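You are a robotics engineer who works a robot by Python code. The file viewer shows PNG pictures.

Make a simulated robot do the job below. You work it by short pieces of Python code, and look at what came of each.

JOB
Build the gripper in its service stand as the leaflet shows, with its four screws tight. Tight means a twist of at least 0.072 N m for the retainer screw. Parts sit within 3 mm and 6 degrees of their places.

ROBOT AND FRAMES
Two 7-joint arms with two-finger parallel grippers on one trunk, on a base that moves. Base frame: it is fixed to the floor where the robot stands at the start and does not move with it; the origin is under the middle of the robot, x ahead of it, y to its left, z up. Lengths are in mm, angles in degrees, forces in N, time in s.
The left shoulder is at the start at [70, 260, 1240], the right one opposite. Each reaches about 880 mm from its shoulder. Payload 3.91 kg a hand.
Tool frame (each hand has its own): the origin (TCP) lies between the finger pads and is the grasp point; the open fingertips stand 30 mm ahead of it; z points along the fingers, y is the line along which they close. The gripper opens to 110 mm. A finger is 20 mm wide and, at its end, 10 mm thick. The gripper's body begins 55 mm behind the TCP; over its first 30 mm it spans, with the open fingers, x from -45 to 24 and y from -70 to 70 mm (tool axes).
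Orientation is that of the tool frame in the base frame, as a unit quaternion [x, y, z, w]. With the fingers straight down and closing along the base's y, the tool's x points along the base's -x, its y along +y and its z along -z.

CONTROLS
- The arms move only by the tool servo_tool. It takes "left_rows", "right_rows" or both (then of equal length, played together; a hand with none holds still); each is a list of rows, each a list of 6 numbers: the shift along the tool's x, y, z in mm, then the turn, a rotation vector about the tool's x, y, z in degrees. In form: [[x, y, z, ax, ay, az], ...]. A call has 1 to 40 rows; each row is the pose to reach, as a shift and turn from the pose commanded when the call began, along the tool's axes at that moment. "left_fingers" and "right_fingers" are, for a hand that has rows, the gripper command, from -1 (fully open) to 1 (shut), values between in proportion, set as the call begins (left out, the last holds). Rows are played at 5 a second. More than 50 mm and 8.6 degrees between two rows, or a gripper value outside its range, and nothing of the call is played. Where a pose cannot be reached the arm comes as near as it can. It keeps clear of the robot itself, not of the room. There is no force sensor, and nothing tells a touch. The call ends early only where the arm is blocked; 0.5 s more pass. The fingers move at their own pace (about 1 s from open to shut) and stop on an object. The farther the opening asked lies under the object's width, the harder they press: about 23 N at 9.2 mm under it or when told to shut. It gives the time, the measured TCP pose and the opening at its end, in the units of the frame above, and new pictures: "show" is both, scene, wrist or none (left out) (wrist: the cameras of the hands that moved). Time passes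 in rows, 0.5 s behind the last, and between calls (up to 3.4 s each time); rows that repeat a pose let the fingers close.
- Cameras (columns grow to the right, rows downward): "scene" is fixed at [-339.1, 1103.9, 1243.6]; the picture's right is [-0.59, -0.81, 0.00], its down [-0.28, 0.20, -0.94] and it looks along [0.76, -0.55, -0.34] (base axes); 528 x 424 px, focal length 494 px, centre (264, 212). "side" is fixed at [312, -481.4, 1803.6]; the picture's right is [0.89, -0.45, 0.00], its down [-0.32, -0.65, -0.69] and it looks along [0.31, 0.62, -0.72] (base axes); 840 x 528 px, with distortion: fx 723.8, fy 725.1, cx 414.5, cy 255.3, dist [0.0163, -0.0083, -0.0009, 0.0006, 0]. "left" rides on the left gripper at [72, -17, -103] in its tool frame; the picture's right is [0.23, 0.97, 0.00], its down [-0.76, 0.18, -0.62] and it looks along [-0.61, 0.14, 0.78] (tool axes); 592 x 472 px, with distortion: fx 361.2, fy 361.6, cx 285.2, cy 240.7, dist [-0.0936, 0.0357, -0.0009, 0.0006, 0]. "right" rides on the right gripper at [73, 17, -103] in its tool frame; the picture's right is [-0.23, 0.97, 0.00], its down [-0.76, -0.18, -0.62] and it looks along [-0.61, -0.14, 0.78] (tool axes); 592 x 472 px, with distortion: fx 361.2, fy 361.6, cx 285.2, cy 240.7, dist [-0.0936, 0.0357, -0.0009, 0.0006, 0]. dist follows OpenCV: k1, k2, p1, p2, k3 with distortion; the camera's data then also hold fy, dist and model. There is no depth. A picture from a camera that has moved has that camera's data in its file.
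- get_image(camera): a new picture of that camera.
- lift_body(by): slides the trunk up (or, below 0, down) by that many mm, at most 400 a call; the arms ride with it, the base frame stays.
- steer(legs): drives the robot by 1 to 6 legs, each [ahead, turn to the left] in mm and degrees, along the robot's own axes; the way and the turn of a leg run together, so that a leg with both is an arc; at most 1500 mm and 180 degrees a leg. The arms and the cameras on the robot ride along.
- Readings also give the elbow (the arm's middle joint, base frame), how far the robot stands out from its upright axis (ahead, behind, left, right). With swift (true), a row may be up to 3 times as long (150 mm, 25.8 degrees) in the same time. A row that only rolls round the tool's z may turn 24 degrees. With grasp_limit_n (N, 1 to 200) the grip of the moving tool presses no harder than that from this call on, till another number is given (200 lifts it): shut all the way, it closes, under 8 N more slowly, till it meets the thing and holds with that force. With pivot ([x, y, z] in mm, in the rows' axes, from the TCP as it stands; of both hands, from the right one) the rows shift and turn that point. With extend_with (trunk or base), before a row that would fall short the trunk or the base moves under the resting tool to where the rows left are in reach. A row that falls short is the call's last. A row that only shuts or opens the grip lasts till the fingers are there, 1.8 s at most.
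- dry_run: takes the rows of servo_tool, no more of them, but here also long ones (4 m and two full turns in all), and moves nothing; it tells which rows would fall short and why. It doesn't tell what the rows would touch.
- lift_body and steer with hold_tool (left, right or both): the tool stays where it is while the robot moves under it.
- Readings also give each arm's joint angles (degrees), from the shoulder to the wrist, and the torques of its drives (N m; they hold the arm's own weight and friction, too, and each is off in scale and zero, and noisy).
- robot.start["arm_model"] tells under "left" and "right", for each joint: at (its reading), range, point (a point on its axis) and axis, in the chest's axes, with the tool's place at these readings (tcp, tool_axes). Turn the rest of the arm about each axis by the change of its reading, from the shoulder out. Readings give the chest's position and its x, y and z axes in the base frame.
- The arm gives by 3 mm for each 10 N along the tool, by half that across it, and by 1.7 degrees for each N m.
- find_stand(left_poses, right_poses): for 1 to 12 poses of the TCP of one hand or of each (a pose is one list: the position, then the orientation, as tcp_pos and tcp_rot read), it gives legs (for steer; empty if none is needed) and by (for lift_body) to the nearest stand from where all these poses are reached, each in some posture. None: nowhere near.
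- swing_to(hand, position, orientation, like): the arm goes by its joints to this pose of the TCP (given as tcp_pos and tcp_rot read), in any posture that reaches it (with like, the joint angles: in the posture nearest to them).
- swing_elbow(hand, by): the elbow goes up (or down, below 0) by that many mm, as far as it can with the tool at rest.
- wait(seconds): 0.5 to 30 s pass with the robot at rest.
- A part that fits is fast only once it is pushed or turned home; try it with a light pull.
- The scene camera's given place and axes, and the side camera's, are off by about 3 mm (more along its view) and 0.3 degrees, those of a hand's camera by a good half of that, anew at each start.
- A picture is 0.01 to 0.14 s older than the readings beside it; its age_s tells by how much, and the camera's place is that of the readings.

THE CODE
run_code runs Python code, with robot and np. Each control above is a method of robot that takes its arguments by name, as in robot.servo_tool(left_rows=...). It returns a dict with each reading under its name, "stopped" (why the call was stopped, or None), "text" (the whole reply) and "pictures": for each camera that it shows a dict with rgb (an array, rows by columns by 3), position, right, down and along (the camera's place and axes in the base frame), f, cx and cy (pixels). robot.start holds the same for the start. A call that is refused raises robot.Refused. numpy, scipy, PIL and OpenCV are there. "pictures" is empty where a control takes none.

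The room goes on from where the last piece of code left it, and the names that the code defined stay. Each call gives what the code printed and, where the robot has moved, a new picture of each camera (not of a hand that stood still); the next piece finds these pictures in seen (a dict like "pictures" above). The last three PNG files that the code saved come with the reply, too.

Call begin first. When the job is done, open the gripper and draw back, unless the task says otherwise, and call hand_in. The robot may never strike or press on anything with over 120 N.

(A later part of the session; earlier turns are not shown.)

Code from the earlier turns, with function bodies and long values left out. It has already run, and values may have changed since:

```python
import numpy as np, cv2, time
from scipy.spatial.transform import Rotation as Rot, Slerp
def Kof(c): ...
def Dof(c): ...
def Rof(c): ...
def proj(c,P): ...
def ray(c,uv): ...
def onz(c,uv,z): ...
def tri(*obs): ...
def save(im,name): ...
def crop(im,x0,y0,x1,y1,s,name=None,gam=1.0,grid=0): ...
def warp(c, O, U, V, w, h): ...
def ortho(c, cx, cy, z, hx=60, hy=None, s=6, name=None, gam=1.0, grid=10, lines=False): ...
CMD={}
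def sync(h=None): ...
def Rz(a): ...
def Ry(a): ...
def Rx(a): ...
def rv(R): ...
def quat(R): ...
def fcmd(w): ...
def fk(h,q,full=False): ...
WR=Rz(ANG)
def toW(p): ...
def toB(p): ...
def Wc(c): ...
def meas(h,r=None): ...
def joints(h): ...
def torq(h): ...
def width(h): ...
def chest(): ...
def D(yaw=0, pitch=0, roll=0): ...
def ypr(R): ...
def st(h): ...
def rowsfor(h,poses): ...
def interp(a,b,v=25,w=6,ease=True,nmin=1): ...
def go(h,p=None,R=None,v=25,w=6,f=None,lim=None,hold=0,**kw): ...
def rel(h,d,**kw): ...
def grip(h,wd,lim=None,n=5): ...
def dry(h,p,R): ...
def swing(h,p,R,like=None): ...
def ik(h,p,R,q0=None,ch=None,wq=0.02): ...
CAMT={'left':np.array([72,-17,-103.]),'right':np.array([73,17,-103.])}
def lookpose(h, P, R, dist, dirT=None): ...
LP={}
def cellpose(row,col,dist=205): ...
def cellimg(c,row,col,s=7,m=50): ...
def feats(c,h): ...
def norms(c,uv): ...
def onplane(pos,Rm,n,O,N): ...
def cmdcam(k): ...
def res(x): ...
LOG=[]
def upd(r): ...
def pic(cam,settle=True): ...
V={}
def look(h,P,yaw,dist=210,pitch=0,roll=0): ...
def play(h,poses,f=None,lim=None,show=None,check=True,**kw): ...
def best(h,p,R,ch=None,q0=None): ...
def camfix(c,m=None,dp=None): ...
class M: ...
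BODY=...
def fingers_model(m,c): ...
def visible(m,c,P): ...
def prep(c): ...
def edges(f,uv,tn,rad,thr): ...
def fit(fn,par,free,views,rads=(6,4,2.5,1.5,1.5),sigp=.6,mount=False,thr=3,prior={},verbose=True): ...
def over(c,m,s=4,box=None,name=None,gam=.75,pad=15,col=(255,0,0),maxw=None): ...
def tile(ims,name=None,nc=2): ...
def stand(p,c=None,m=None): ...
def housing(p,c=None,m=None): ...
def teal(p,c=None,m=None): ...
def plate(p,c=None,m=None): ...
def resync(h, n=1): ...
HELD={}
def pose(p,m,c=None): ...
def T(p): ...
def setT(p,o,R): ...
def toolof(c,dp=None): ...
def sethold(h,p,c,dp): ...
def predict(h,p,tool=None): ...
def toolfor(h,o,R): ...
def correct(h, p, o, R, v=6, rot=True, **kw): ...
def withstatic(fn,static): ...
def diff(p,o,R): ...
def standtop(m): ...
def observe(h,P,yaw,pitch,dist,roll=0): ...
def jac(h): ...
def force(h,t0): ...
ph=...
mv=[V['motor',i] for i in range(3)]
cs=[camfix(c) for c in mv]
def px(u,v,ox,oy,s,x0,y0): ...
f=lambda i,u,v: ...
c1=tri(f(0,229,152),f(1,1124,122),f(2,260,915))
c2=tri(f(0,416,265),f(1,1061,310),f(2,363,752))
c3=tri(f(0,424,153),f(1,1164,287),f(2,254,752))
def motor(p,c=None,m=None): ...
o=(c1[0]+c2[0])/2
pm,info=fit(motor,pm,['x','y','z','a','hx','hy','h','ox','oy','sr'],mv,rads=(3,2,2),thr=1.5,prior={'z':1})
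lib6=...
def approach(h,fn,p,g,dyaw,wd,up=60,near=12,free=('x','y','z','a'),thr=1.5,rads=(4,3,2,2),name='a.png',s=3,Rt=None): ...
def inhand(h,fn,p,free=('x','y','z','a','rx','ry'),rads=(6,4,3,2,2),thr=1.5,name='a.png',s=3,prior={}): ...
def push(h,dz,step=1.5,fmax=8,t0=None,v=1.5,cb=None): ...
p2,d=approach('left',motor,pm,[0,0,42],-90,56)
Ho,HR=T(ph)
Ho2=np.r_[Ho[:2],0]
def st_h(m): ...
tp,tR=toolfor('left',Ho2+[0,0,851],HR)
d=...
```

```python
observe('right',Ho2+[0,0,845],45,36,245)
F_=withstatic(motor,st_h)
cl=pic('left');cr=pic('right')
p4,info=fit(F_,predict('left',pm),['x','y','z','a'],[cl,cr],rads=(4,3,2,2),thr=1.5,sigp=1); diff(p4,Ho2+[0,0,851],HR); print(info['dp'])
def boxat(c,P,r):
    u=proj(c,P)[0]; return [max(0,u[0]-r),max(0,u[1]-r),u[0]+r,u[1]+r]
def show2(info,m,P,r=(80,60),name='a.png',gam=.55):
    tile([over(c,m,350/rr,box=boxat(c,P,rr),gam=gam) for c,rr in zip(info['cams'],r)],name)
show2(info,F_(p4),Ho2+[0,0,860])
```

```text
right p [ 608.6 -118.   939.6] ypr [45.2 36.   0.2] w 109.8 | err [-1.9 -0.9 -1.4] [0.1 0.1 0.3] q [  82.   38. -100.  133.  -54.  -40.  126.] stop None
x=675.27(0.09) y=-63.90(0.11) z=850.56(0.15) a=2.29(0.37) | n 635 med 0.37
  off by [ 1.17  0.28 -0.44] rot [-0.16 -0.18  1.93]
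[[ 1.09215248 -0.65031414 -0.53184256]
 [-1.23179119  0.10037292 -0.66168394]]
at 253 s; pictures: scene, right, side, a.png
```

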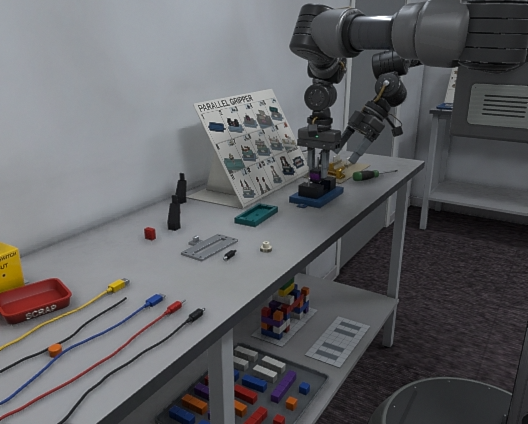

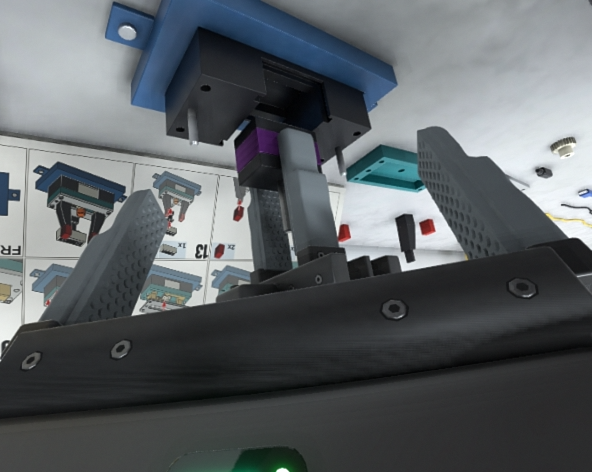

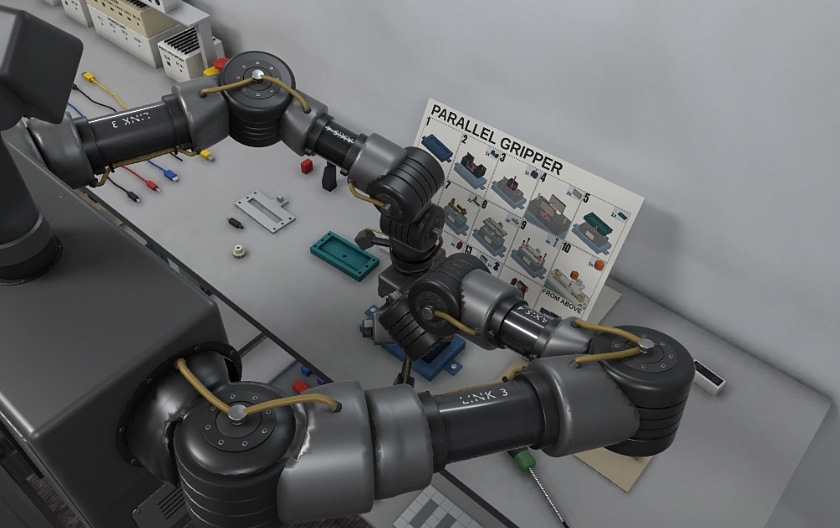

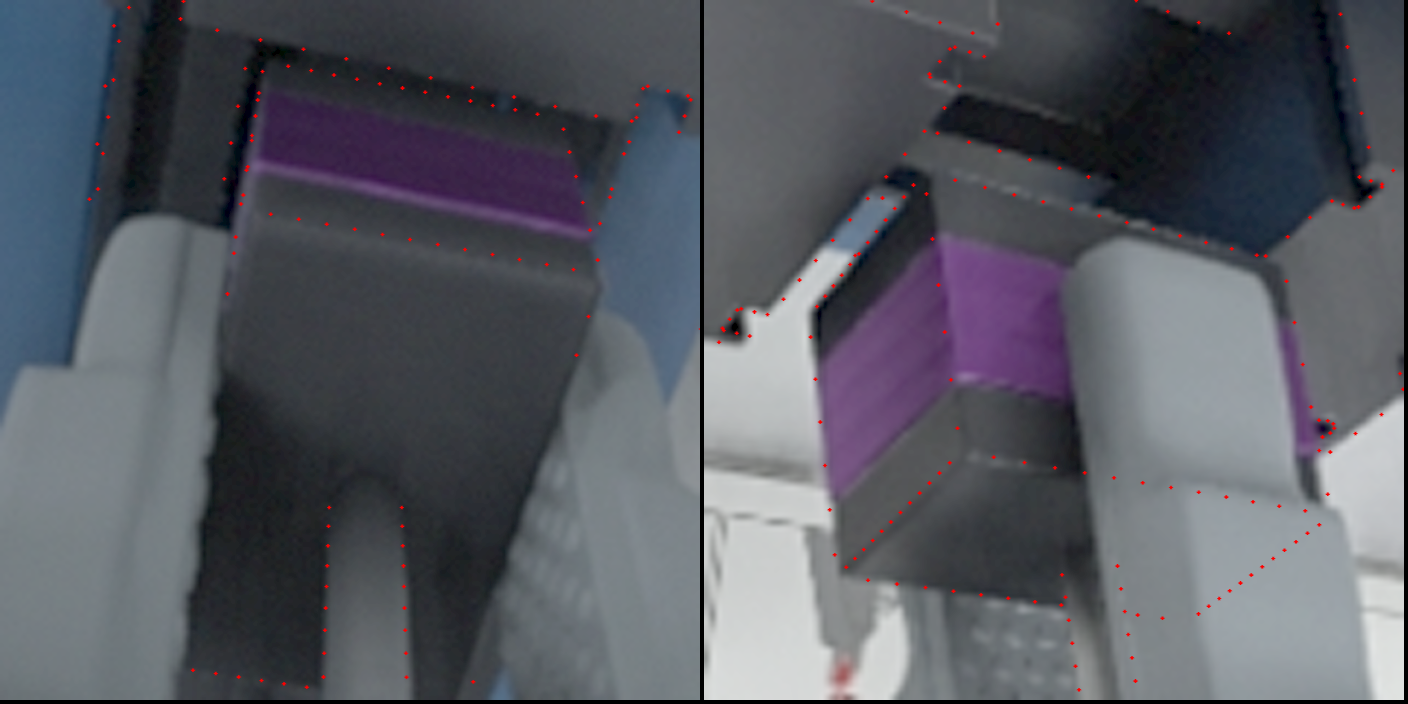

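```python
lib7=r'''
def pic(cam,settle=True):
    if cam in('left','right') and settle: upd(robot.wait(seconds=0.5))
    r=robot.get_image(camera=cam); c=Wc(r['pictures'][cam]); c['name']=cam
    if cam in('left','right'): c['tool']=meas(cam); c['cmd']=CMD[cam]; c['w']=width(cam)
    c['hands']={h:(meas(h),width(h)) for h in('left','right')}
    return c
def fingers_model(m,c):
    hs=c.get('hands') or ({'x':(c['tool'],c['w'])} if 'tool' in c else {})
    for h,((p,R),w) in hs.items():
        w=w/2; m.at(p,R)
        for sg in(1,-1):
            m.solid(-11.5,11.5,sg*(w-.3),sg*(w+12),-60,31.5); m.solid(-12,12,sg*w,sg*(w+18),-60,8)
        if h!=(c.get('name0') or c.get('name')) and h!='x': m.solid(-45,25,-72,72,-120,-55)
    m.at([0,0,0])
def visible(m,c,P):
    uv=proj(c,P); H,W=c['rgb'].shape[:2]
    ok=(uv[:,0]>4)&(uv[:,0]<W-5)&(uv[:,1]>4)&(uv[:,1]<H-5)&m.vis(c['position'],P)
    n=c.get('name0') or c.get('name')
    g=M(); fingers_model(g,c); ok&=g.vis(c['position'],P)
    if n in BODY:
        mk=np.zeros((H,W),np.uint8); cv2.fillPoly(mk,[np.array(BODY[n])-[0,4]],1)
        ok&=mk[np.clip(uv[:,1],0,H-1).astype(int),np.clip(uv[:,0],0,W-1).astype(int)]==0
    return uv,ok
'''
open('lib7.py','w').write(lib7); exec(lib7)
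cl=pic('left');cr=pic('right')
p4,info=fit(F_,dict(p4,a=0.1,rx=0,ry=0),['x','y','z'],[cl,cr],rads=(3,2,2),thr=1.5,sigp=1); diff(p4,Ho2+[0,0,851],HR)
correct('left',p4,Ho2+[0,0,849],HR,rot='z')
cl=pic('left');cr=pic('right')
p4,info=fit(F_,dict(p4,x=Ho[0],y=Ho[1],z=849,a=.37),['x','y','z'],[cl,cr],rads=(3,2,2),thr=1.5,sigp=1); diff(p4,Ho2+[0,0,849],HR)
correct('left',p4,Ho2+[0,0,848.5],HR,rot=False)
t0=push('left',6,2,fmax=3)
cl=pic('left');cr=pic('right')
p4,info=fit(F_,dict(p4,x=Ho[0],y=Ho[1],z=843),['x','y','z'],[cl,cr],rads=(3,2,2),thr=1.5,sigp=1); diff(p4,Ho2+[0,0,843],HR)
show2(info,F_(p4),Ho2+[0,0,855])
```

```text
x=675.17(0.09) y=-64.09(0.10) z=850.76(0.16) | n 595 med 0.33
  off by [ 1.07  0.08 -0.24] rot [-0.19  0.02 -0.27]
x=673.93(0.09) y=-63.92(0.10) z=849.31(0.16) | n 594 med 0.33
  off by [-0.17  0.25  0.31] rot [-0.19  0.02  0.  ]
   cmd dz -2.0 meas dz -3.1 xy [674.6 -62.9] F [-0.3 -0.   0.4]
   cmd dz -4.0 meas dz -4.0 xy [672.7 -63.6] F [-0.1  0.1  0.1]
   cmd dz -6.0 meas dz -7.3 xy [672.3 -65.1] F [-0.1  0.3  0.8]
x=674.00(0.12) y=-64.13(0.13) z=843.36(0.21) | n 540 med 0.35
  off by [-0.11  0.05  0.36] rot [-0.19  0.02  0.  ]
at 259 s; pictures: scene, left, side, a.png
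```

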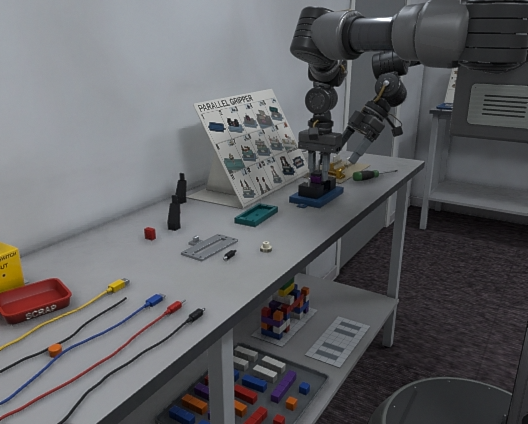

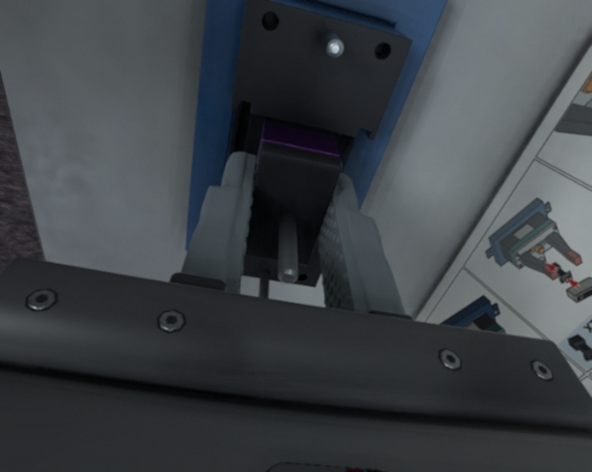

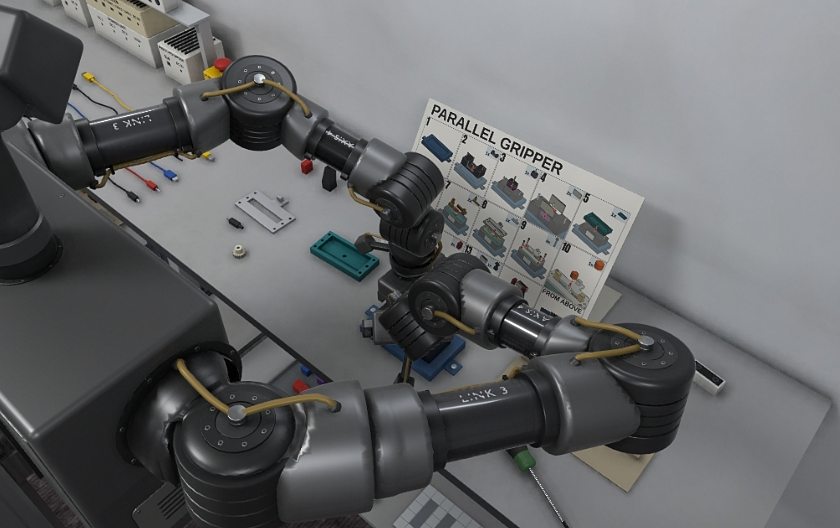

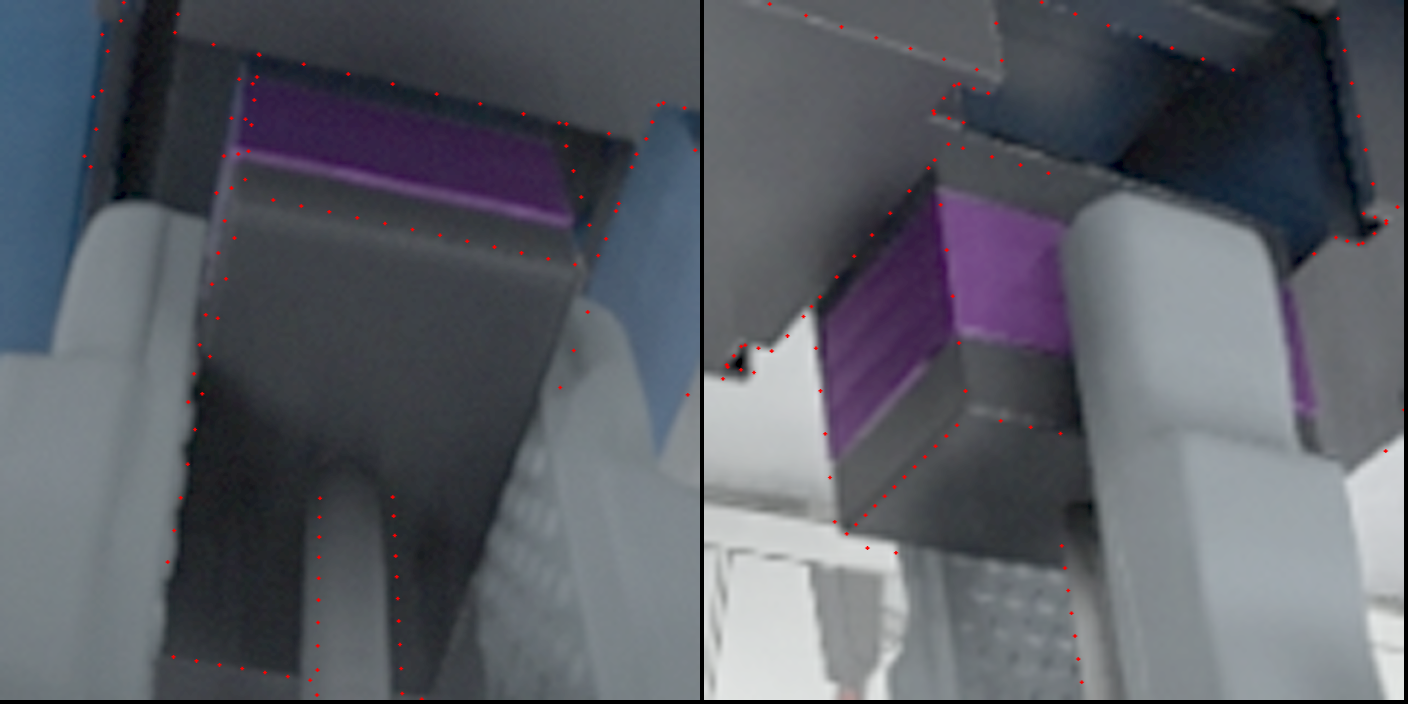

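```python
def truetool(c,static,rads=(6,4,2.5,2),thr=1.5):
    def f(p,c=None):
        m=M(); static(m); return m
    _,info=fit(f,{},[],[c],rads=rads,thr=thr,sigp=1.5,verbose=False); dp=info['dp'][0]
    return c['tool'][0]+dp,dp
def probe(tag,h='left',static=st_h):
    c=pic(h); t,dp=truetool(c,static); print(tag,'true-cmd',(t-CMD[h][0]).round(2),'meas-cmd',(c['tool'][0]-CMD[h][0]).round(2),'true-meas',dp.round(2),'rot',rv(c['tool'][1]@CMD[h][1].T).round(2)); return t
probe('now')
rel('left',[0,0,25],v=3); probe('up25')
for k in range(2): probe('rest')
for k in range(3): play('left',[CMD['left']]*2); probe('zero move')
for k in range(6): rel('left',[0,0,-.5],v=1); probe('down .5')
for k in range(4): rel('left',[0,0,-2],v=1); probe('down 2')
for k in range(4): rel('left',[.3,0,0],v=1); probe('x +.3')
for k in range(4): rel('left',[-.3,0,0],v=1); probe('x -.3')
```

```text
now true-cmd [ 0.02 -1.92 -1.89] meas-cmd [-0.56 -1.17 -0.93] true-meas [ 0.58 -0.75 -0.96] rot [-0.16 -0.18 -0.19]
up25 true-cmd [ 1.18 -0.45 -1.9 ] meas-cmd [ 0.59  0.3  -0.83] true-meas [ 0.59 -0.75 -1.07] rot [-0.16 -0.18 -0.19]
rest true-cmd [ 1.08 -0.63 -2.09] meas-cmd [ 0.55  0.21 -0.93] true-meas [ 0.53 -0.84 -1.17] rot [-0.16 -0.18 -0.19]
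rest true-cmd [ 1.1  -0.62 -2.13] meas-cmd [ 0.55  0.21 -0.93] true-meas [ 0.56 -0.83 -1.2 ] rot [-0.16 -0.18 -0.19]
zero move true-cmd [ 1.13 -0.5  -2.04] meas-cmd [ 0.59  0.3  -0.93] true-meas [ 0.54 -0.8  -1.11] rot [-0.16 -0.18 -0.19]
zero move true-cmd [ 1.12 -0.51 -2.08] meas-cmd [ 0.59  0.3  -0.93] true-meas [ 0.54 -0.81 -1.15] rot [-0.16 -0.18 -0.19]
zero move true-cmd [ 1.12 -0.47 -2.05] meas-cmd [ 0.59  0.3  -0.93] true-meas [ 0.54 -0.77 -1.12] rot [-0.16 -0.18 -0.19]
down .5 true-cmd [ 1.98 -1.74 -3.22] meas-cmd [ 1.39 -0.9  -2.03] true-meas [ 0.59 -0.85 -1.19] rot [-0.16 -0.18 -0.19]
down .5 true-cmd [ 1.01  0.1  -0.87] meas-cmd [ 0.67 -0.28 -0.63] true-meas [ 0.34  0.38 -0.24] rot [-0.16 -0.18 -0.19]
down .5 true-cmd [ 1.02  0.07 -0.33] meas-cmd [ 0.67 -0.28 -0.03] true-meas [ 0.35  0.34 -0.3 ] rot [-0.16 -0.18 -0.19]
down .5 true-cmd [ 1.21 -0.08 -0.28] meas-cmd [ 0.82 -0.44 -0.03] true-meas [ 0.39  0.36 -0.25] rot [-0.16 -0.18 -0.19]
down .5 true-cmd [1.26 0.03 0.25] meas-cmd [ 0.86 -0.35  0.47] true-meas [ 0.4   0.38 -0.22] rot [-0.16 -0.18 -0.19]
down .5 true-cmd [ 1.52 -1.73 -1.27] meas-cmd [ 0.84 -0.67  0.37] true-meas [ 0.69 -1.06 -1.64] rot [-0.16 -0.18 -0.19]
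down 2 true-cmd [ 0.77  1.9  -1.01] meas-cmd [1.13 0.83 0.17] true-meas [-0.36  1.06 -1.18] rot [-0.16 -0.18 -0.19]
down 2 true-cmd [-0.49 -0.09  1.  ] meas-cmd [-0.49  0.85  1.77] true-meas [-0.   -0.94 -0.77] rot [-0.16 -0.18 -0.19]
down 2 true-cmd [-0.62 -0.84 -0.54] meas-cmd [-0.58  0.35  0.27] true-meas [-0.04 -1.19 -0.82] rot [-0.13 -0.02 -0.19]
down 2 true-cmd [ 1.42 -0.87 -0.9 ] meas-cmd [ 1.43 -0.8   0.77] true-meas [-0.01 -0.07 -1.67] rot [-0.13 -0.02 -0.19]
x +.3 true-cmd [ 1.59 -0.85 -1.21] meas-cmd [ 1.03 -0.   -0.63] true-meas [ 0.56 -0.85 -0.58] rot [-0.13 -0.02 -0.19]
x +.3 true-cmd [ 1.31 -0.9  -1.32] meas-cmd [ 0.82 -0.04 -0.63] true-meas [ 0.49 -0.86 -0.69] rot [-0.16 -0.18 -0.19]
x +.3 true-cmd [ 0.7  -1.99  0.23] meas-cmd [ 0.74 -0.03  0.87] true-meas [-0.04 -1.97 -0.64] rot [-0.16 -0.18 -0.19]
x +.3 true-cmd [-0.42  1.62  0.12] meas-cmd [0.1  1.52 0.27] true-meas [-0.52  0.11 -0.15] rot [-0.13 -0.02 -0.19]
x -.3 true-cmd [ 0.27  0.09 -1.98] meas-cmd [-0.15  0.45 -1.03] true-meas [ 0.42 -0.36 -0.95] rot [-0.13 -0.02 -0.19]
x -.3 true-cmd [ 0.6   0.08 -1.78] meas-cmd [ 0.25  0.41 -0.93] true-meas [ 0.35 -0.33 -0.85] rot [-0.16 -0.18 -0.19]
x -.3 true-cmd [ 0.91  0.05 -1.84] meas-cmd [ 0.55  0.41 -0.93] true-meas [ 0.36 -0.36 -0.91] rot [-0.16 -0.18 -0.19]
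x -.3 true-cmd [ 1.2   0.04 -1.81] meas-cmd [ 0.85  0.41 -0.93] true-meas [ 0.35 -0.37 -0.88] rot [-0.16 -0.18 -0.19]
at 284 s; pictures: scene, left, side
```

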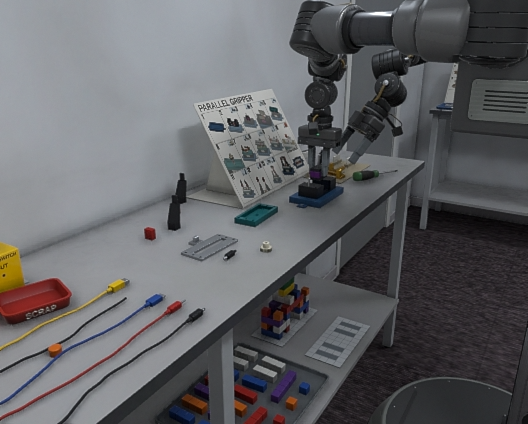

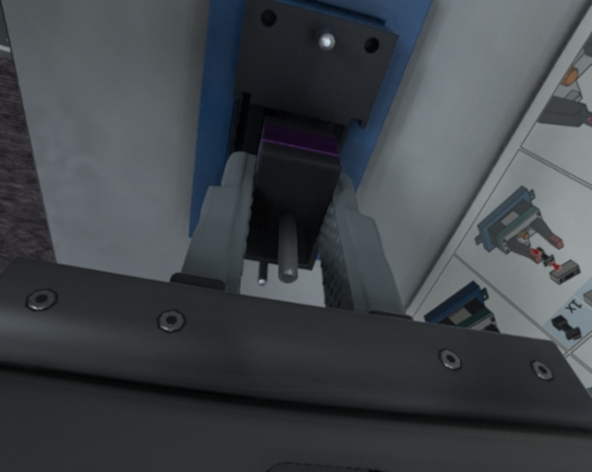

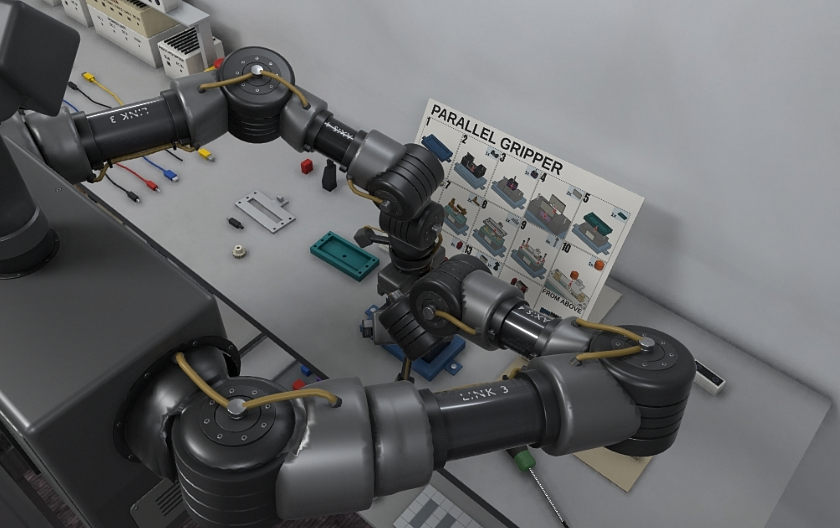

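```python
for l in LOG[-46::2]:
    q=np.array(l['left_joint angles']); cp=toW(l['chest position']); cR=WR.T@np.array(l['chest axes']).T
    print(l['clock'],q,toW(l['left_tcp_pos']).round(1),'fk',(cp+cR@fk('left',q)[0]).round(1),'ch',l['chest position'],l['chest axes'][2][:2],'R',l['right_tcp_pos'],'el',l['left_elbow'])
```

```text
261.9 [  92.5  -14.2 -112.8   68.7  -68.9   10.5   84.1] [673.2 -64.  908. ] fk [674.4 -64.4 908.8] ch [150.0, 63.4, 1248.0] [0.0003, -0.0001] R [607.9, 123.3, 939.6] el [490.8, 358.3, 1252.0]
262.9 [  92.4  -14.2 -112.8   68.7  -68.9   10.5   84. ] [673.2 -64.  907.8] fk [673.8 -64.3 908.1] ch [150.0, 63.5, 1248.0] [0.0003, -0.0001] R [608.0, 123.3, 939.5] el [490.8, 358.3, 1252.0]
263.9 [  92.4  -14.2 -112.8   68.7  -68.9   10.5   84. ] [673.3 -63.9 907.8] fk [673.8 -64.3 908. ] ch [150.0, 63.5, 1248.0] [0.0003, -0.0001] R [607.9, 123.3, 939.5] el [490.8, 358.3, 1252.0]
264.9 [  92.4  -14.2 -112.8   68.7  -68.9   10.5   84. ] [673.3 -63.9 907.8] fk [673.8 -64.3 908. ] ch [150.0, 63.5, 1248.0] [0.0003, -0.0001] R [608.0, 123.3, 939.5] el [490.8, 358.3, 1252.0]
265.9 [  92.4  -14.2 -112.8   68.7  -68.9   10.5   84. ] [673.3 -63.9 907.8] fk [673.8 -64.3 908. ] ch [150.0, 63.5, 1248.0] [0.0003, -0.0001] R [608.0, 123.3, 939.5] el [490.8, 358.3, 1252.0]
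266.9 [  92.4  -14.2 -112.8   68.6  -68.9   10.6   84. ] [674.2 -65.  906.2] fk [674.  -64.3 908.1] ch [150.0, 63.5, 1248.0] [0.0003, -0.0001] R [607.9, 123.3, 939.5] el [490.8, 358.3, 1252.0]
267.9 [  92.4  -14.1 -112.8   68.8  -68.9   10.4   84. ] [673.4 -64.4 907.2] fk [674.1 -63.6 908. ] ch [150.0, 63.5, 1248.0] [0.0003, -0.0001] R [608.0, 123.3, 939.5] el [491.7, 359.6, 1250.1]
268.7 [  92.4  -14.1 -112.8   68.8  -68.9   10.4   84. ] [673.3 -64.5 907.1] fk [674.1 -63.6 907.9] ch [150.0, 63.5, 1248.0] [0.0003, -0.0001] R [608.0, 123.3, 939.5] el [491.7, 359.6, 1250.1]
269.6 [  92.3  -14.2 -112.9   68.7  -68.9   10.5   84. ] [673.6 -64.6 906.8] fk [673.4 -63.7 906.9] ch [150.0, 63.5, 1248.0] [0.0003, -0.0001] R [608.0, 123.3, 939.5] el [491.7, 359.6, 1250.1]
270.4 [  92.3  -14.2 -112.9   68.7  -68.8   10.4   84. ] [673.5 -64.6 906.7] fk [673.8 -64.1 906.9] ch [150.0, 63.5, 1248.0] [0.0003, -0.0001] R [608.0, 123.3, 939.5] el [491.7, 359.6, 1250.1]
271.6 [  92.2  -14.2 -112.9   68.7  -68.8   10.4   84. ] [673.6 -64.7 906.2] fk [673.2 -64.1 906.2] ch [150.0, 63.6, 1248.0] [0.0002, 0.0] R [607.9, 123.4, 939.6] el [491.7, 359.6, 1250.1]
272.6 [  92.   -14.  -112.9   69.   -68.8   10.1   84.1] [673.7 -63.4 903.8] fk [672.4 -62.6 904.4] ch [150.0, 63.6, 1248.0] [0.0003, 0.0] R [607.9, 123.4, 939.5] el [486.8, 359.9, 1246.5]
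273.8 [  91.9  -14.3 -113.    68.6  -68.7   10.1   84. ] [672.1 -63.5 903.4] fk [672.6 -64.7 903.5] ch [150.1, 63.4, 1248.0] [0.0004, -0.0001] R [608.0, 123.3, 939.5] el [491.9, 359.7, 1248.5]
274.9 [  91.6  -14.3 -113.1   68.4  -68.6   10.    83.9] [672.1 -63.7 900. ] fk [672.5 -64.3 901.1] ch [150.1, 63.6, 1248.0] [0.0003, 0.0] R [608.0, 123.4, 939.5] el [491.4, 358.1, 1245.6]
276.3 [  91.4  -14.4 -113.4   68.   -68.4    9.9   83.6] [674.1 -65.  898.5] fk [673.8 -63.9 898.8] ch [150.0, 63.5, 1248.0] [0.0003, -0.0001] R [607.9, 123.4, 939.5] el [495.7, 358.1, 1244.3]
277.4 [  91.3  -14.4 -113.4   68.   -68.4    9.9   83.6] [674.1 -64.  897.2] fk [673.2 -63.8 898. ] ch [150.0, 63.7, 1248.0] [0.0003, 0.0001] R [607.9, 123.4, 939.5] el [493.0, 356.6, 1243.4]
278.1 [  91.3  -14.4 -113.4   68.   -68.4    9.9   83.6] [674.  -64.2 897.1] fk [673.3 -63.9 898. ] ch [150.1, 63.5, 1248.0] [0.0003, -0.0001] R [608.0, 123.3, 939.5] el [493.0, 356.6, 1243.4]
279.1 [  91.4  -14.4 -113.4   67.8  -68.4   10.    83.4] [674.3 -64.3 898.6] fk [674.6 -63.8 899. ] ch [150.0, 63.5, 1248.0] [0.0003, -0.0001] R [608.0, 123.3, 939.5] el [489.6, 358.9, 1243.4]
280.0 [  91.3  -14.2 -113.4   68.   -68.4    9.9   83.5] [674.  -62.7 898. ] fk [674.3 -62.4 898.1] ch [150.0, 63.5, 1248.0] [0.0003, -0.0001] R [608.0, 123.3, 939.5] el [489.1, 357.8, 1241.1]
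281.0 [  91.3  -14.3 -113.4   68.   -68.4    9.8   83.6] [673.5 -63.8 896.8] fk [674.1 -63.1 898. ] ch [150.0, 63.5, 1248.0] [0.0003, -0.0001] R [608.0, 123.3, 939.5] el [492.4, 356.0, 1240.7]
281.8 [  91.3  -14.3 -113.4   68.   -68.4    9.8   83.6] [673.4 -63.7 896.7] fk [674.1 -63.1 898. ] ch [150.0, 63.5, 1248.0] [0.0003, -0.0001] R [608.0, 123.3, 939.5] el [492.4, 356.0, 1240.7]
282.6 [  91.3  -14.3 -113.4   68.   -68.4    9.8   83.6] [673.5 -63.8 896.8] fk [674.1 -63.1 898. ] ch [150.0, 63.5, 1248.0] [0.0003, -0.0001] R [608.0, 123.3, 939.5] el [492.4, 356.0, 1240.7]
283.4 [  91.3  -14.3 -113.4   68.   -68.4    9.8   83.6] [673.5 -63.8 896.8] fk [674.1 -63.1 898. ] ch [150.0, 63.5, 1248.0] [0.0003, -0.0001] R [608.0, 123.3, 939.5] el [492.4, 356.0, 1240.7]
at 284 s; pictures: none, as the robot has not moved
```

```python
def probe(tag,h='left',static=st_h):
    c=pic(h); t,dp=truetool(c,static); tc=c['position']-c['tool'][1]@CAMT[h]
    print(tag,'true-cmd',(tc+dp-CMD[h][0]).round(2),'camread-cmd',(tc-CMD[h][0]).round(2),'meas-cmd',(c['tool'][0]-CMD[h][0]).round(2)); return t
probe('now')
for k in range(4): rel('left',[0,0,.5],v=1); probe('up .5')
for k in range(3): rel('left',[0,0,2],v=1); probe('up 2')
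for k in range(5): rel('left',[0,0,-2],v=1); probe('down 2')
for k in range(4): rel('left',[.3,0,0],v=1); probe('x +.3')
for k in range(4): rel('left',[-.3,0,0],v=1); probe('x -.3')
for k in range(3): rel('left',[0,.3,0],v=1); probe('y +.3')
for k in range(3): rel('left',[0,-.3,0],v=1); probe('y -.3')
```

```text
now true-cmd [ 1.23  0.35 -1.36] camread-cmd [ 0.87  0.73 -0.48] meas-cmd [ 0.85  0.41 -0.93]
up .5 true-cmd [ 1.22  0.36 -1.87] camread-cmd [ 0.87  0.73 -0.98] meas-cmd [ 0.85  0.41 -1.43]
up .5 true-cmd [ 1.75  0.47 -0.93] camread-cmd [ 1.91  0.63 -0.38] meas-cmd [ 1.55  0.01 -0.73]
up .5 true-cmd [ 0.49  0.64 -0.87] camread-cmd [0.46 0.79 0.32] meas-cmd [-0.33  1.22  0.97]
up .5 true-cmd [ 0.46  0.57 -1.45] camread-cmd [ 0.37  0.83 -0.28] meas-cmd [-0.46  1.17  0.47]
up 2 true-cmd [ 1.28  0.27 -0.81] camread-cmd [ 0.21 -0.08 -0.18] meas-cmd [-0.08  0.79  1.27]
up 2 true-cmd [ 1.92  0.89 -0.37] camread-cmd [1.58 1.41 0.52] meas-cmd [ 2.16 -0.35 -0.53]
up 2 true-cmd [ 1.97  0.31 -0.47] camread-cmd [2.22 0.6  0.22] meas-cmd [1.68 0.61 1.47]
down 2 true-cmd [ 2.02  0.33 -1.17] camread-cmd [ 1.45 -0.   -1.57] meas-cmd [ 1.44  0.27 -0.33]
down 2 true-cmd [ 1.37 -0.29 -0.41] camread-cmd [1.55 1.04 0.33] meas-cmd [ 1.48 -0.93  0.37]
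down 2 true-cmd [ 1.19 -0.01 -0.77] camread-cmd [1.84 1.46 1.13] meas-cmd [ 1.2  -0.06 -0.33]
down 2 true-cmd [ 0.98  0.63 -0.6 ] camread-cmd [0.35 1.53 0.93] meas-cmd [0.47 1.32 0.07]
down 2 true-cmd [ 1.64  0.41 -1.05] camread-cmd [1.42 0.5  0.62] meas-cmd [1.2  0.48 0.47]
x +.3 true-cmd [ 1.39  0.48 -1.06] camread-cmd [1.12 0.5  0.62] meas-cmd [0.94 0.57 0.57]
x +.3 true-cmd [ 2.41  0.05 -1.09] camread-cmd [3.27 0.14 0.02] meas-cmd [ 2.17 -0.71 -0.73]
x +.3 true-cmd [ 2.11  0.11 -1.11] camread-cmd [2.88 0.18 0.02] meas-cmd [ 1.87 -0.71 -0.63]
x +.3 true-cmd [ 1.79  0.08 -1.1 ] camread-cmd [2.58 0.18 0.02] meas-cmd [ 1.57 -0.71 -0.63]
x -.3 true-cmd [ 2.09  0.11 -1.01] camread-cmd [2.88 0.18 0.02] meas-cmd [ 1.77 -0.67 -0.63]
x -.3 true-cmd [ 1.41 -0.08 -0.83] camread-cmd [1.48 0.77 0.52] meas-cmd [0.24 1.17 0.37]
x -.3 true-cmd [ 1.57 -0.09 -0.85] camread-cmd [1.65 0.72 0.42] meas-cmd [0.31 1.15 0.37]
x -.3 true-cmd [ 1.89 -0.11 -0.91] camread-cmd [1.95 0.72 0.42] meas-cmd [0.74 1.21 0.37]
y +.3 true-cmd [ 0.68 -0.13 -0.86] camread-cmd [ 0.75 -0.39  1.32] meas-cmd [-0.98  1.19 -0.23]
y +.3 true-cmd [ 0.69 -0.48 -0.93] camread-cmd [ 0.75 -0.69  1.32] meas-cmd [-1.05 -0.06  0.77]
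y +.3 true-cmd [ 0.72 -0.76 -0.94] camread-cmd [ 0.75 -0.99  1.32] meas-cmd [-1.05 -0.36  0.87]
y -.3 true-cmd [ 0.87 -0.65 -1.43] camread-cmd [ 0.9  -0.86  0.82] meas-cmd [-0.9  -0.23  0.37]
y -.3 true-cmd [ 0.88 -0.33 -1.36] camread-cmd [ 0.99 -0.59  0.82] meas-cmd [-0.77  0.13  0.37]
y -.3 true-cmd [ 1.1  -0.13 -0.68] camread-cmd [ 1.17 -0.37  1.42] meas-cmd [-0.62  0.26  0.97]
at 310 s; pictures: scene, side
```

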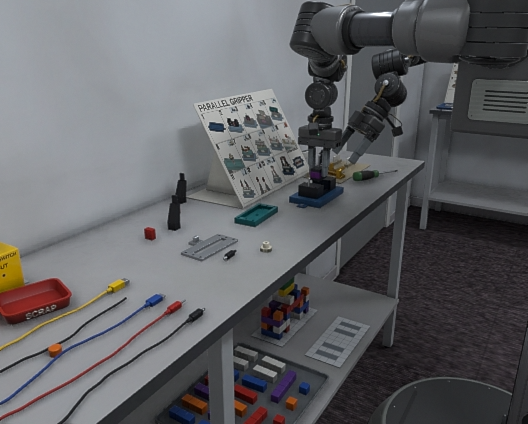

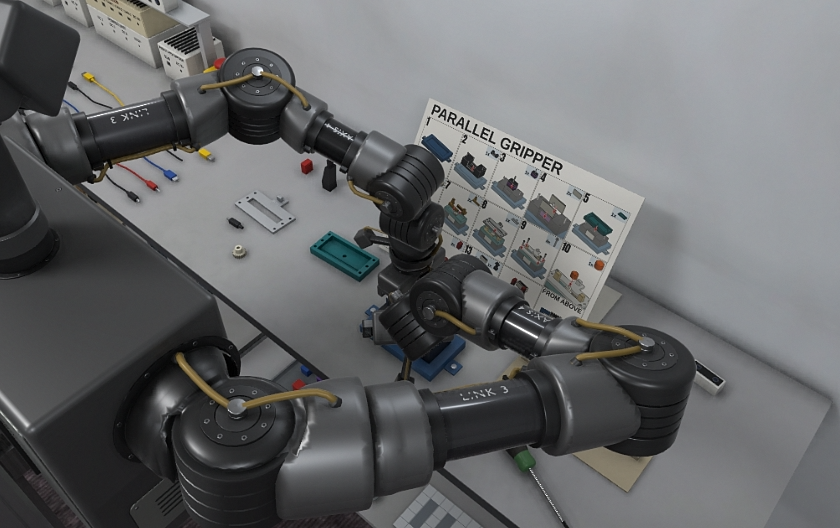

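```python
CAMR={}
for h in('left','right'):
    cs=[c for c in list(V.values())+(list(LP.values()) if h=='right' and False else []) if c.get('name')==h]
    d=np.array([c['tool'][1].T@(c['position']-c['tool'][0]) for c in cs]); Rs=Rot.from_matrix([c['tool'][1].T@Rof(c).T for c in cs]); Rm=Rs.mean()
    print(h,len(cs),d.mean(0).round(2),d.std(0).round(2),(Rs*Rm.inv()).as_rotvec(degrees=True).std(0).round(3))
    CAMR[h]=Rm.as_matrix(); CAMT[h]=np.clip(d.mean(0),CAMT[h]-.5,CAMT[h]+.5)
lib8=r'''
def pic(cam,settle=True):
    if cam in('left','right') and settle: upd(robot.wait(seconds=0.5))
    r=robot.get_image(camera=cam); c=Wc(r['pictures'][cam]); c['name']=cam
    c['hands']={h:(meas(h),width(h)) for h in('left','right')}
    if cam in('left','right'):
        R=Rof(c).T@CAMR[cam].T; c['tool']=(c['position']-R@CAMT[cam],R); c['cmd']=CMD[cam]; c['w']=width(cam); c['hands'][cam]=(c['tool'],c['w'])
    return c
def truetool(c,static,rads=(6,4,2.5,2),thr=1.5):
    def f(p,c=None):
        m=M(); static(m); return m
    _,info=fit(f,{},[],[c],rads=rads,thr=thr,sigp=1.5,verbose=False); dp=info['dp'][0]
    return c['tool'][0]+dp,dp
def shifted(c,dp):
    d=dict(c); d['position']=c['position']+dp; d['tool']=(c['tool'][0]+dp,c['tool'][1]); d['hands']=dict(c['hands']); d['hands'][c['name']]=(d['tool'],c['w']); return d
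def anchored(h,static,**kw):
    c=pic(h); t,dp=truetool(c,static,**kw); return shifted(c,dp)
def both(h,fn,par,static,free=('x','y','z'),obs=True,rads=(3,2,1.5),thr=1.5,learn=True,prior={}):
    cs=[anchored(h,static)]
    if obs:
        o='right' if h=='left' else 'left'; c=anchored(o,static); c['hands'][h]=cs[0]['hands'][h]; cs.append(c)
    F=withstatic(fn,static); p0=predict(h,par,cs[0]['tool'])
    p,info=fit(F,p0,list(free),cs,rads=rads,thr=thr,sigp=.3,prior=prior)
    if learn: sethold(h,p,cs[0],info['dp'][0])
    info['bias']=cs[0]['tool'][0]+info['dp'][0]-CMD[h][0]; info['m']=F(p); info['raw']=cs
    return p,info
'''
open('lib8.py','w').write(lib8); exec(lib8)
HELD['left']=(HELD['left'][0],HELD['left'][1])
p4,info=both('left',motor,pm,st_h,rads=(5,3,2,1.5)); diff(p4,Ho2+[0,0,851],HR); print(info['bias'])
show2(info,info['m'],Ho2+[0,0,865])
```

```text
left 19 [  72.25  -16.73 -102.66] [0.94 0.56 0.5 ] [0.107 0.074 0.077]
right 19 [  72.93   16.88 -103.35] [0.95 1.1  0.93] [0.073 0.08  0.084]
x=673.58(0.09) y=-64.50(0.10) z=855.18(0.16) | n 588 med 0.31
held [ 0.02  0.32 40.1 ]
  off by [-0.53 -0.32  4.18] rot [-0.17 -0.04  0.12]
[ 0.61885984 -0.38843682 -0.45213063]
at 311 s; pictures: scene, side, a.png
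```

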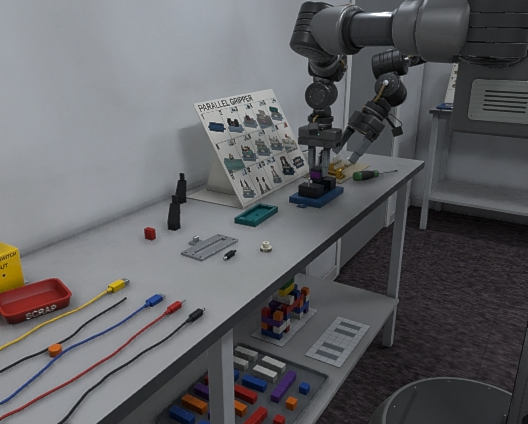

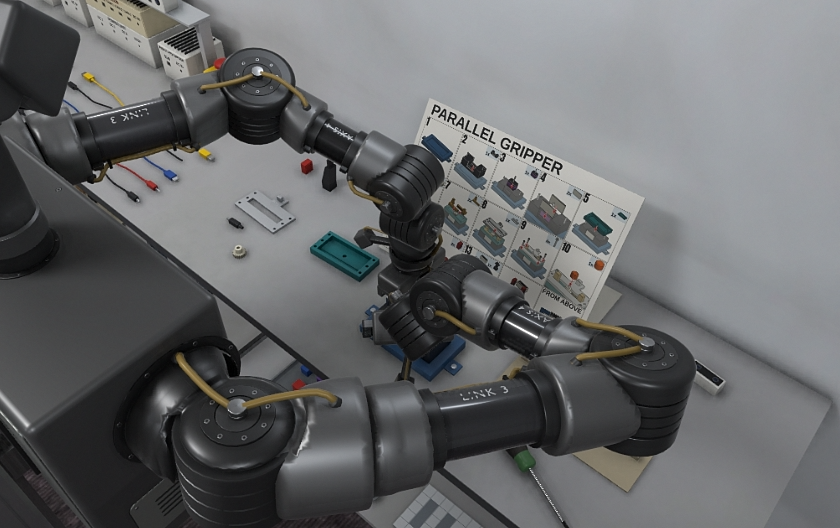

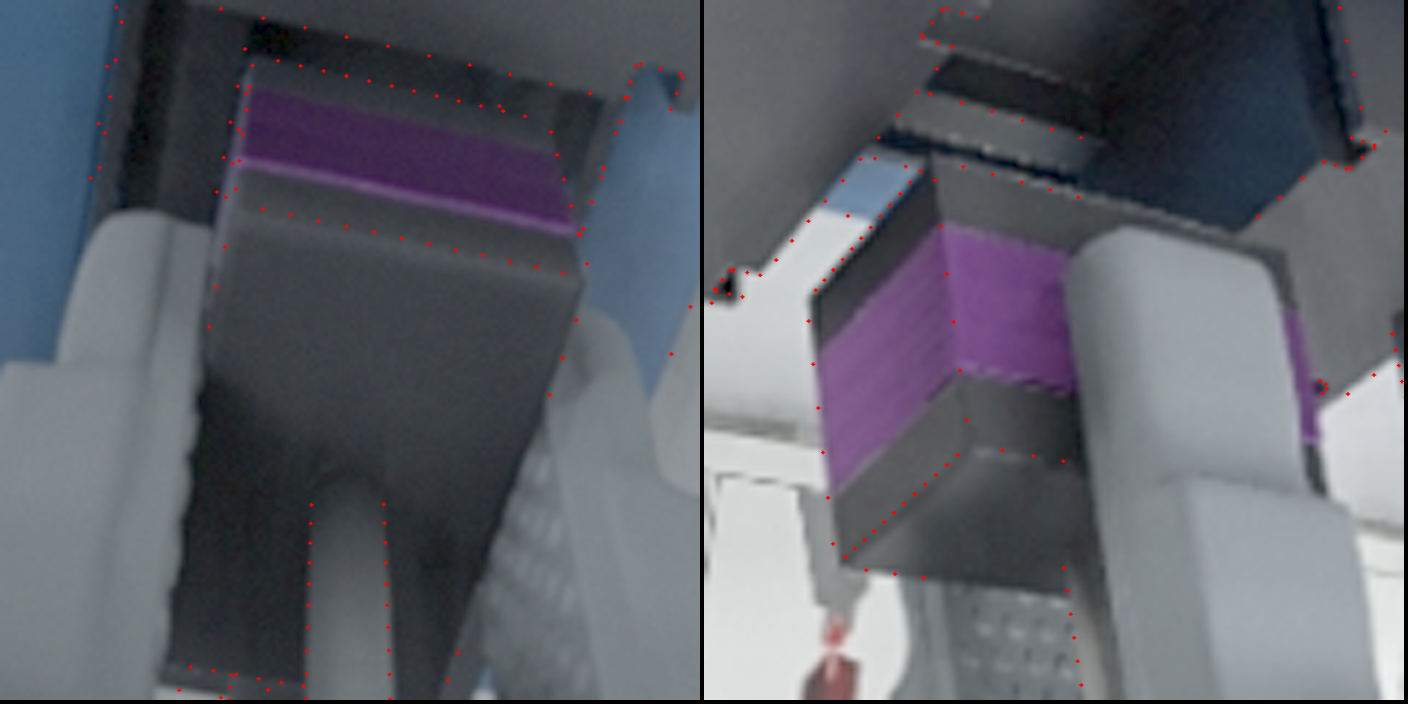

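```python
rel('left',[.2,0,-5],v=3); t0=torq('left')
push('left',27,7,fmax=3,t0=t0,v=3)
p4,info=both('left',motor,pm,st_h,learn=False); diff(p4,Ho2+[0,0,823],HR)
show2(info,info['m'],Ho2+[0,0,840])
```

```text
cmd dz -6.8 meas dz -7.1 xy [673.7 -62.8] F [-0.1 -0.5 -0.7]
   cmd dz -13.5 meas dz -14.8 xy [674.3 -64.4] F [ 0.1 -0.1 -0.1]
   cmd dz -20.2 meas dz -20.7 xy [672.9 -63.7] F [ 0.1 -0.5 -0.6]
   cmd dz -27.0 meas dz -27.3 xy [673. -63.] F [ 0.2  0.2 -0.3]
x=673.74(0.10) y=-64.07(0.12) z=823.54(0.19) | n 503 med 0.33
  off by [-0.36  0.1   0.54] rot [-0.13 -0.03  0.05]
at 318 s; pictures: scene, left, side, a.png
```

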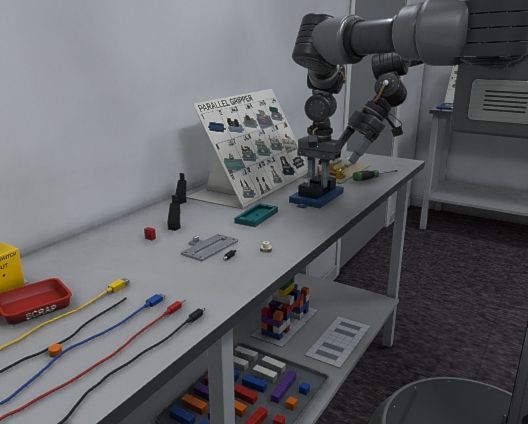

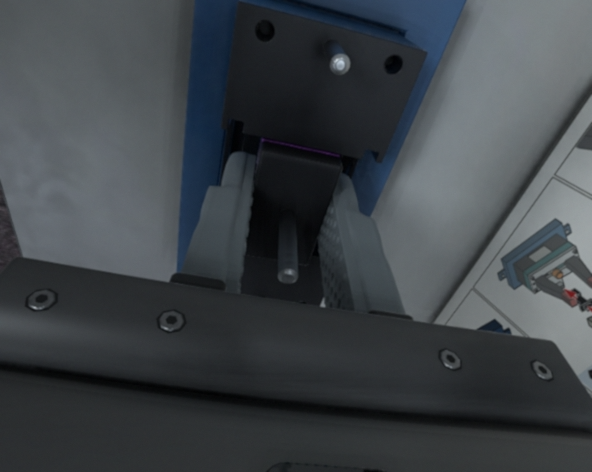

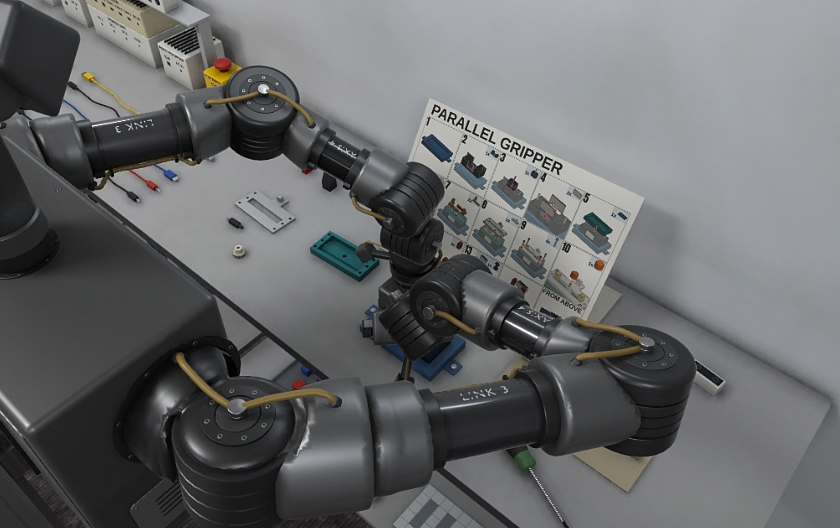

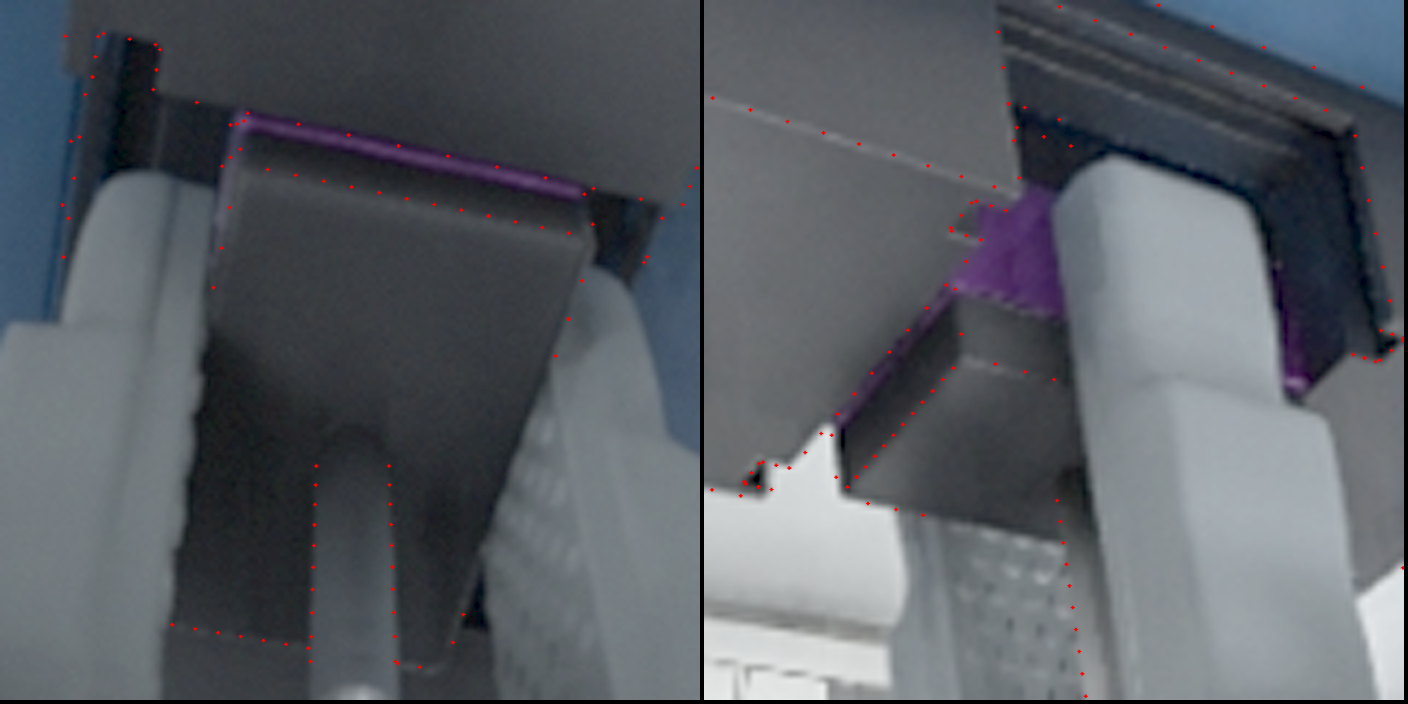

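```python
rel('left',[.2,0,-1.5],v=1.5)
push('left',12,2,fmax=6,t0=t0)
p4,info=both('left',motor,pm,st_h,learn=False); diff(p4,Ho2+[0,0,815],HR)
show2(info,info['m'],Ho2+[0,0,840])
```

```text
cmd dz -2.0 meas dz 0.3 xy [672.4 -63.9] F [ 0.8  0.4 -0.9]
   cmd dz -4.0 meas dz -2.2 xy [673.7 -64.1] F [0.4 1.  0.7]
   cmd dz -6.0 meas dz -4.0 xy [674.  -63.2] F [ 0.9  0.4 -0.3]
   cmd dz -8.0 meas dz -5.7 xy [672.7 -63.3] F [-0.5 -2.2  3.2]
   cmd dz -10.0 meas dz -5.7 xy [672.8 -63.1] F [-0.   0.3  4.2]
   cmd dz -12.0 meas dz -5.7 xy [672.9 -63.2] F [-1.9  0.3 11. ]
x=674.35(0.10) y=-64.27(0.12) z=814.46(0.18) | n 476 med 0.27
  off by [ 0.25 -0.09 -0.54] rot [-0.08 -0.08  0.07]
at 324 s; pictures: scene, left, side, a.png
```

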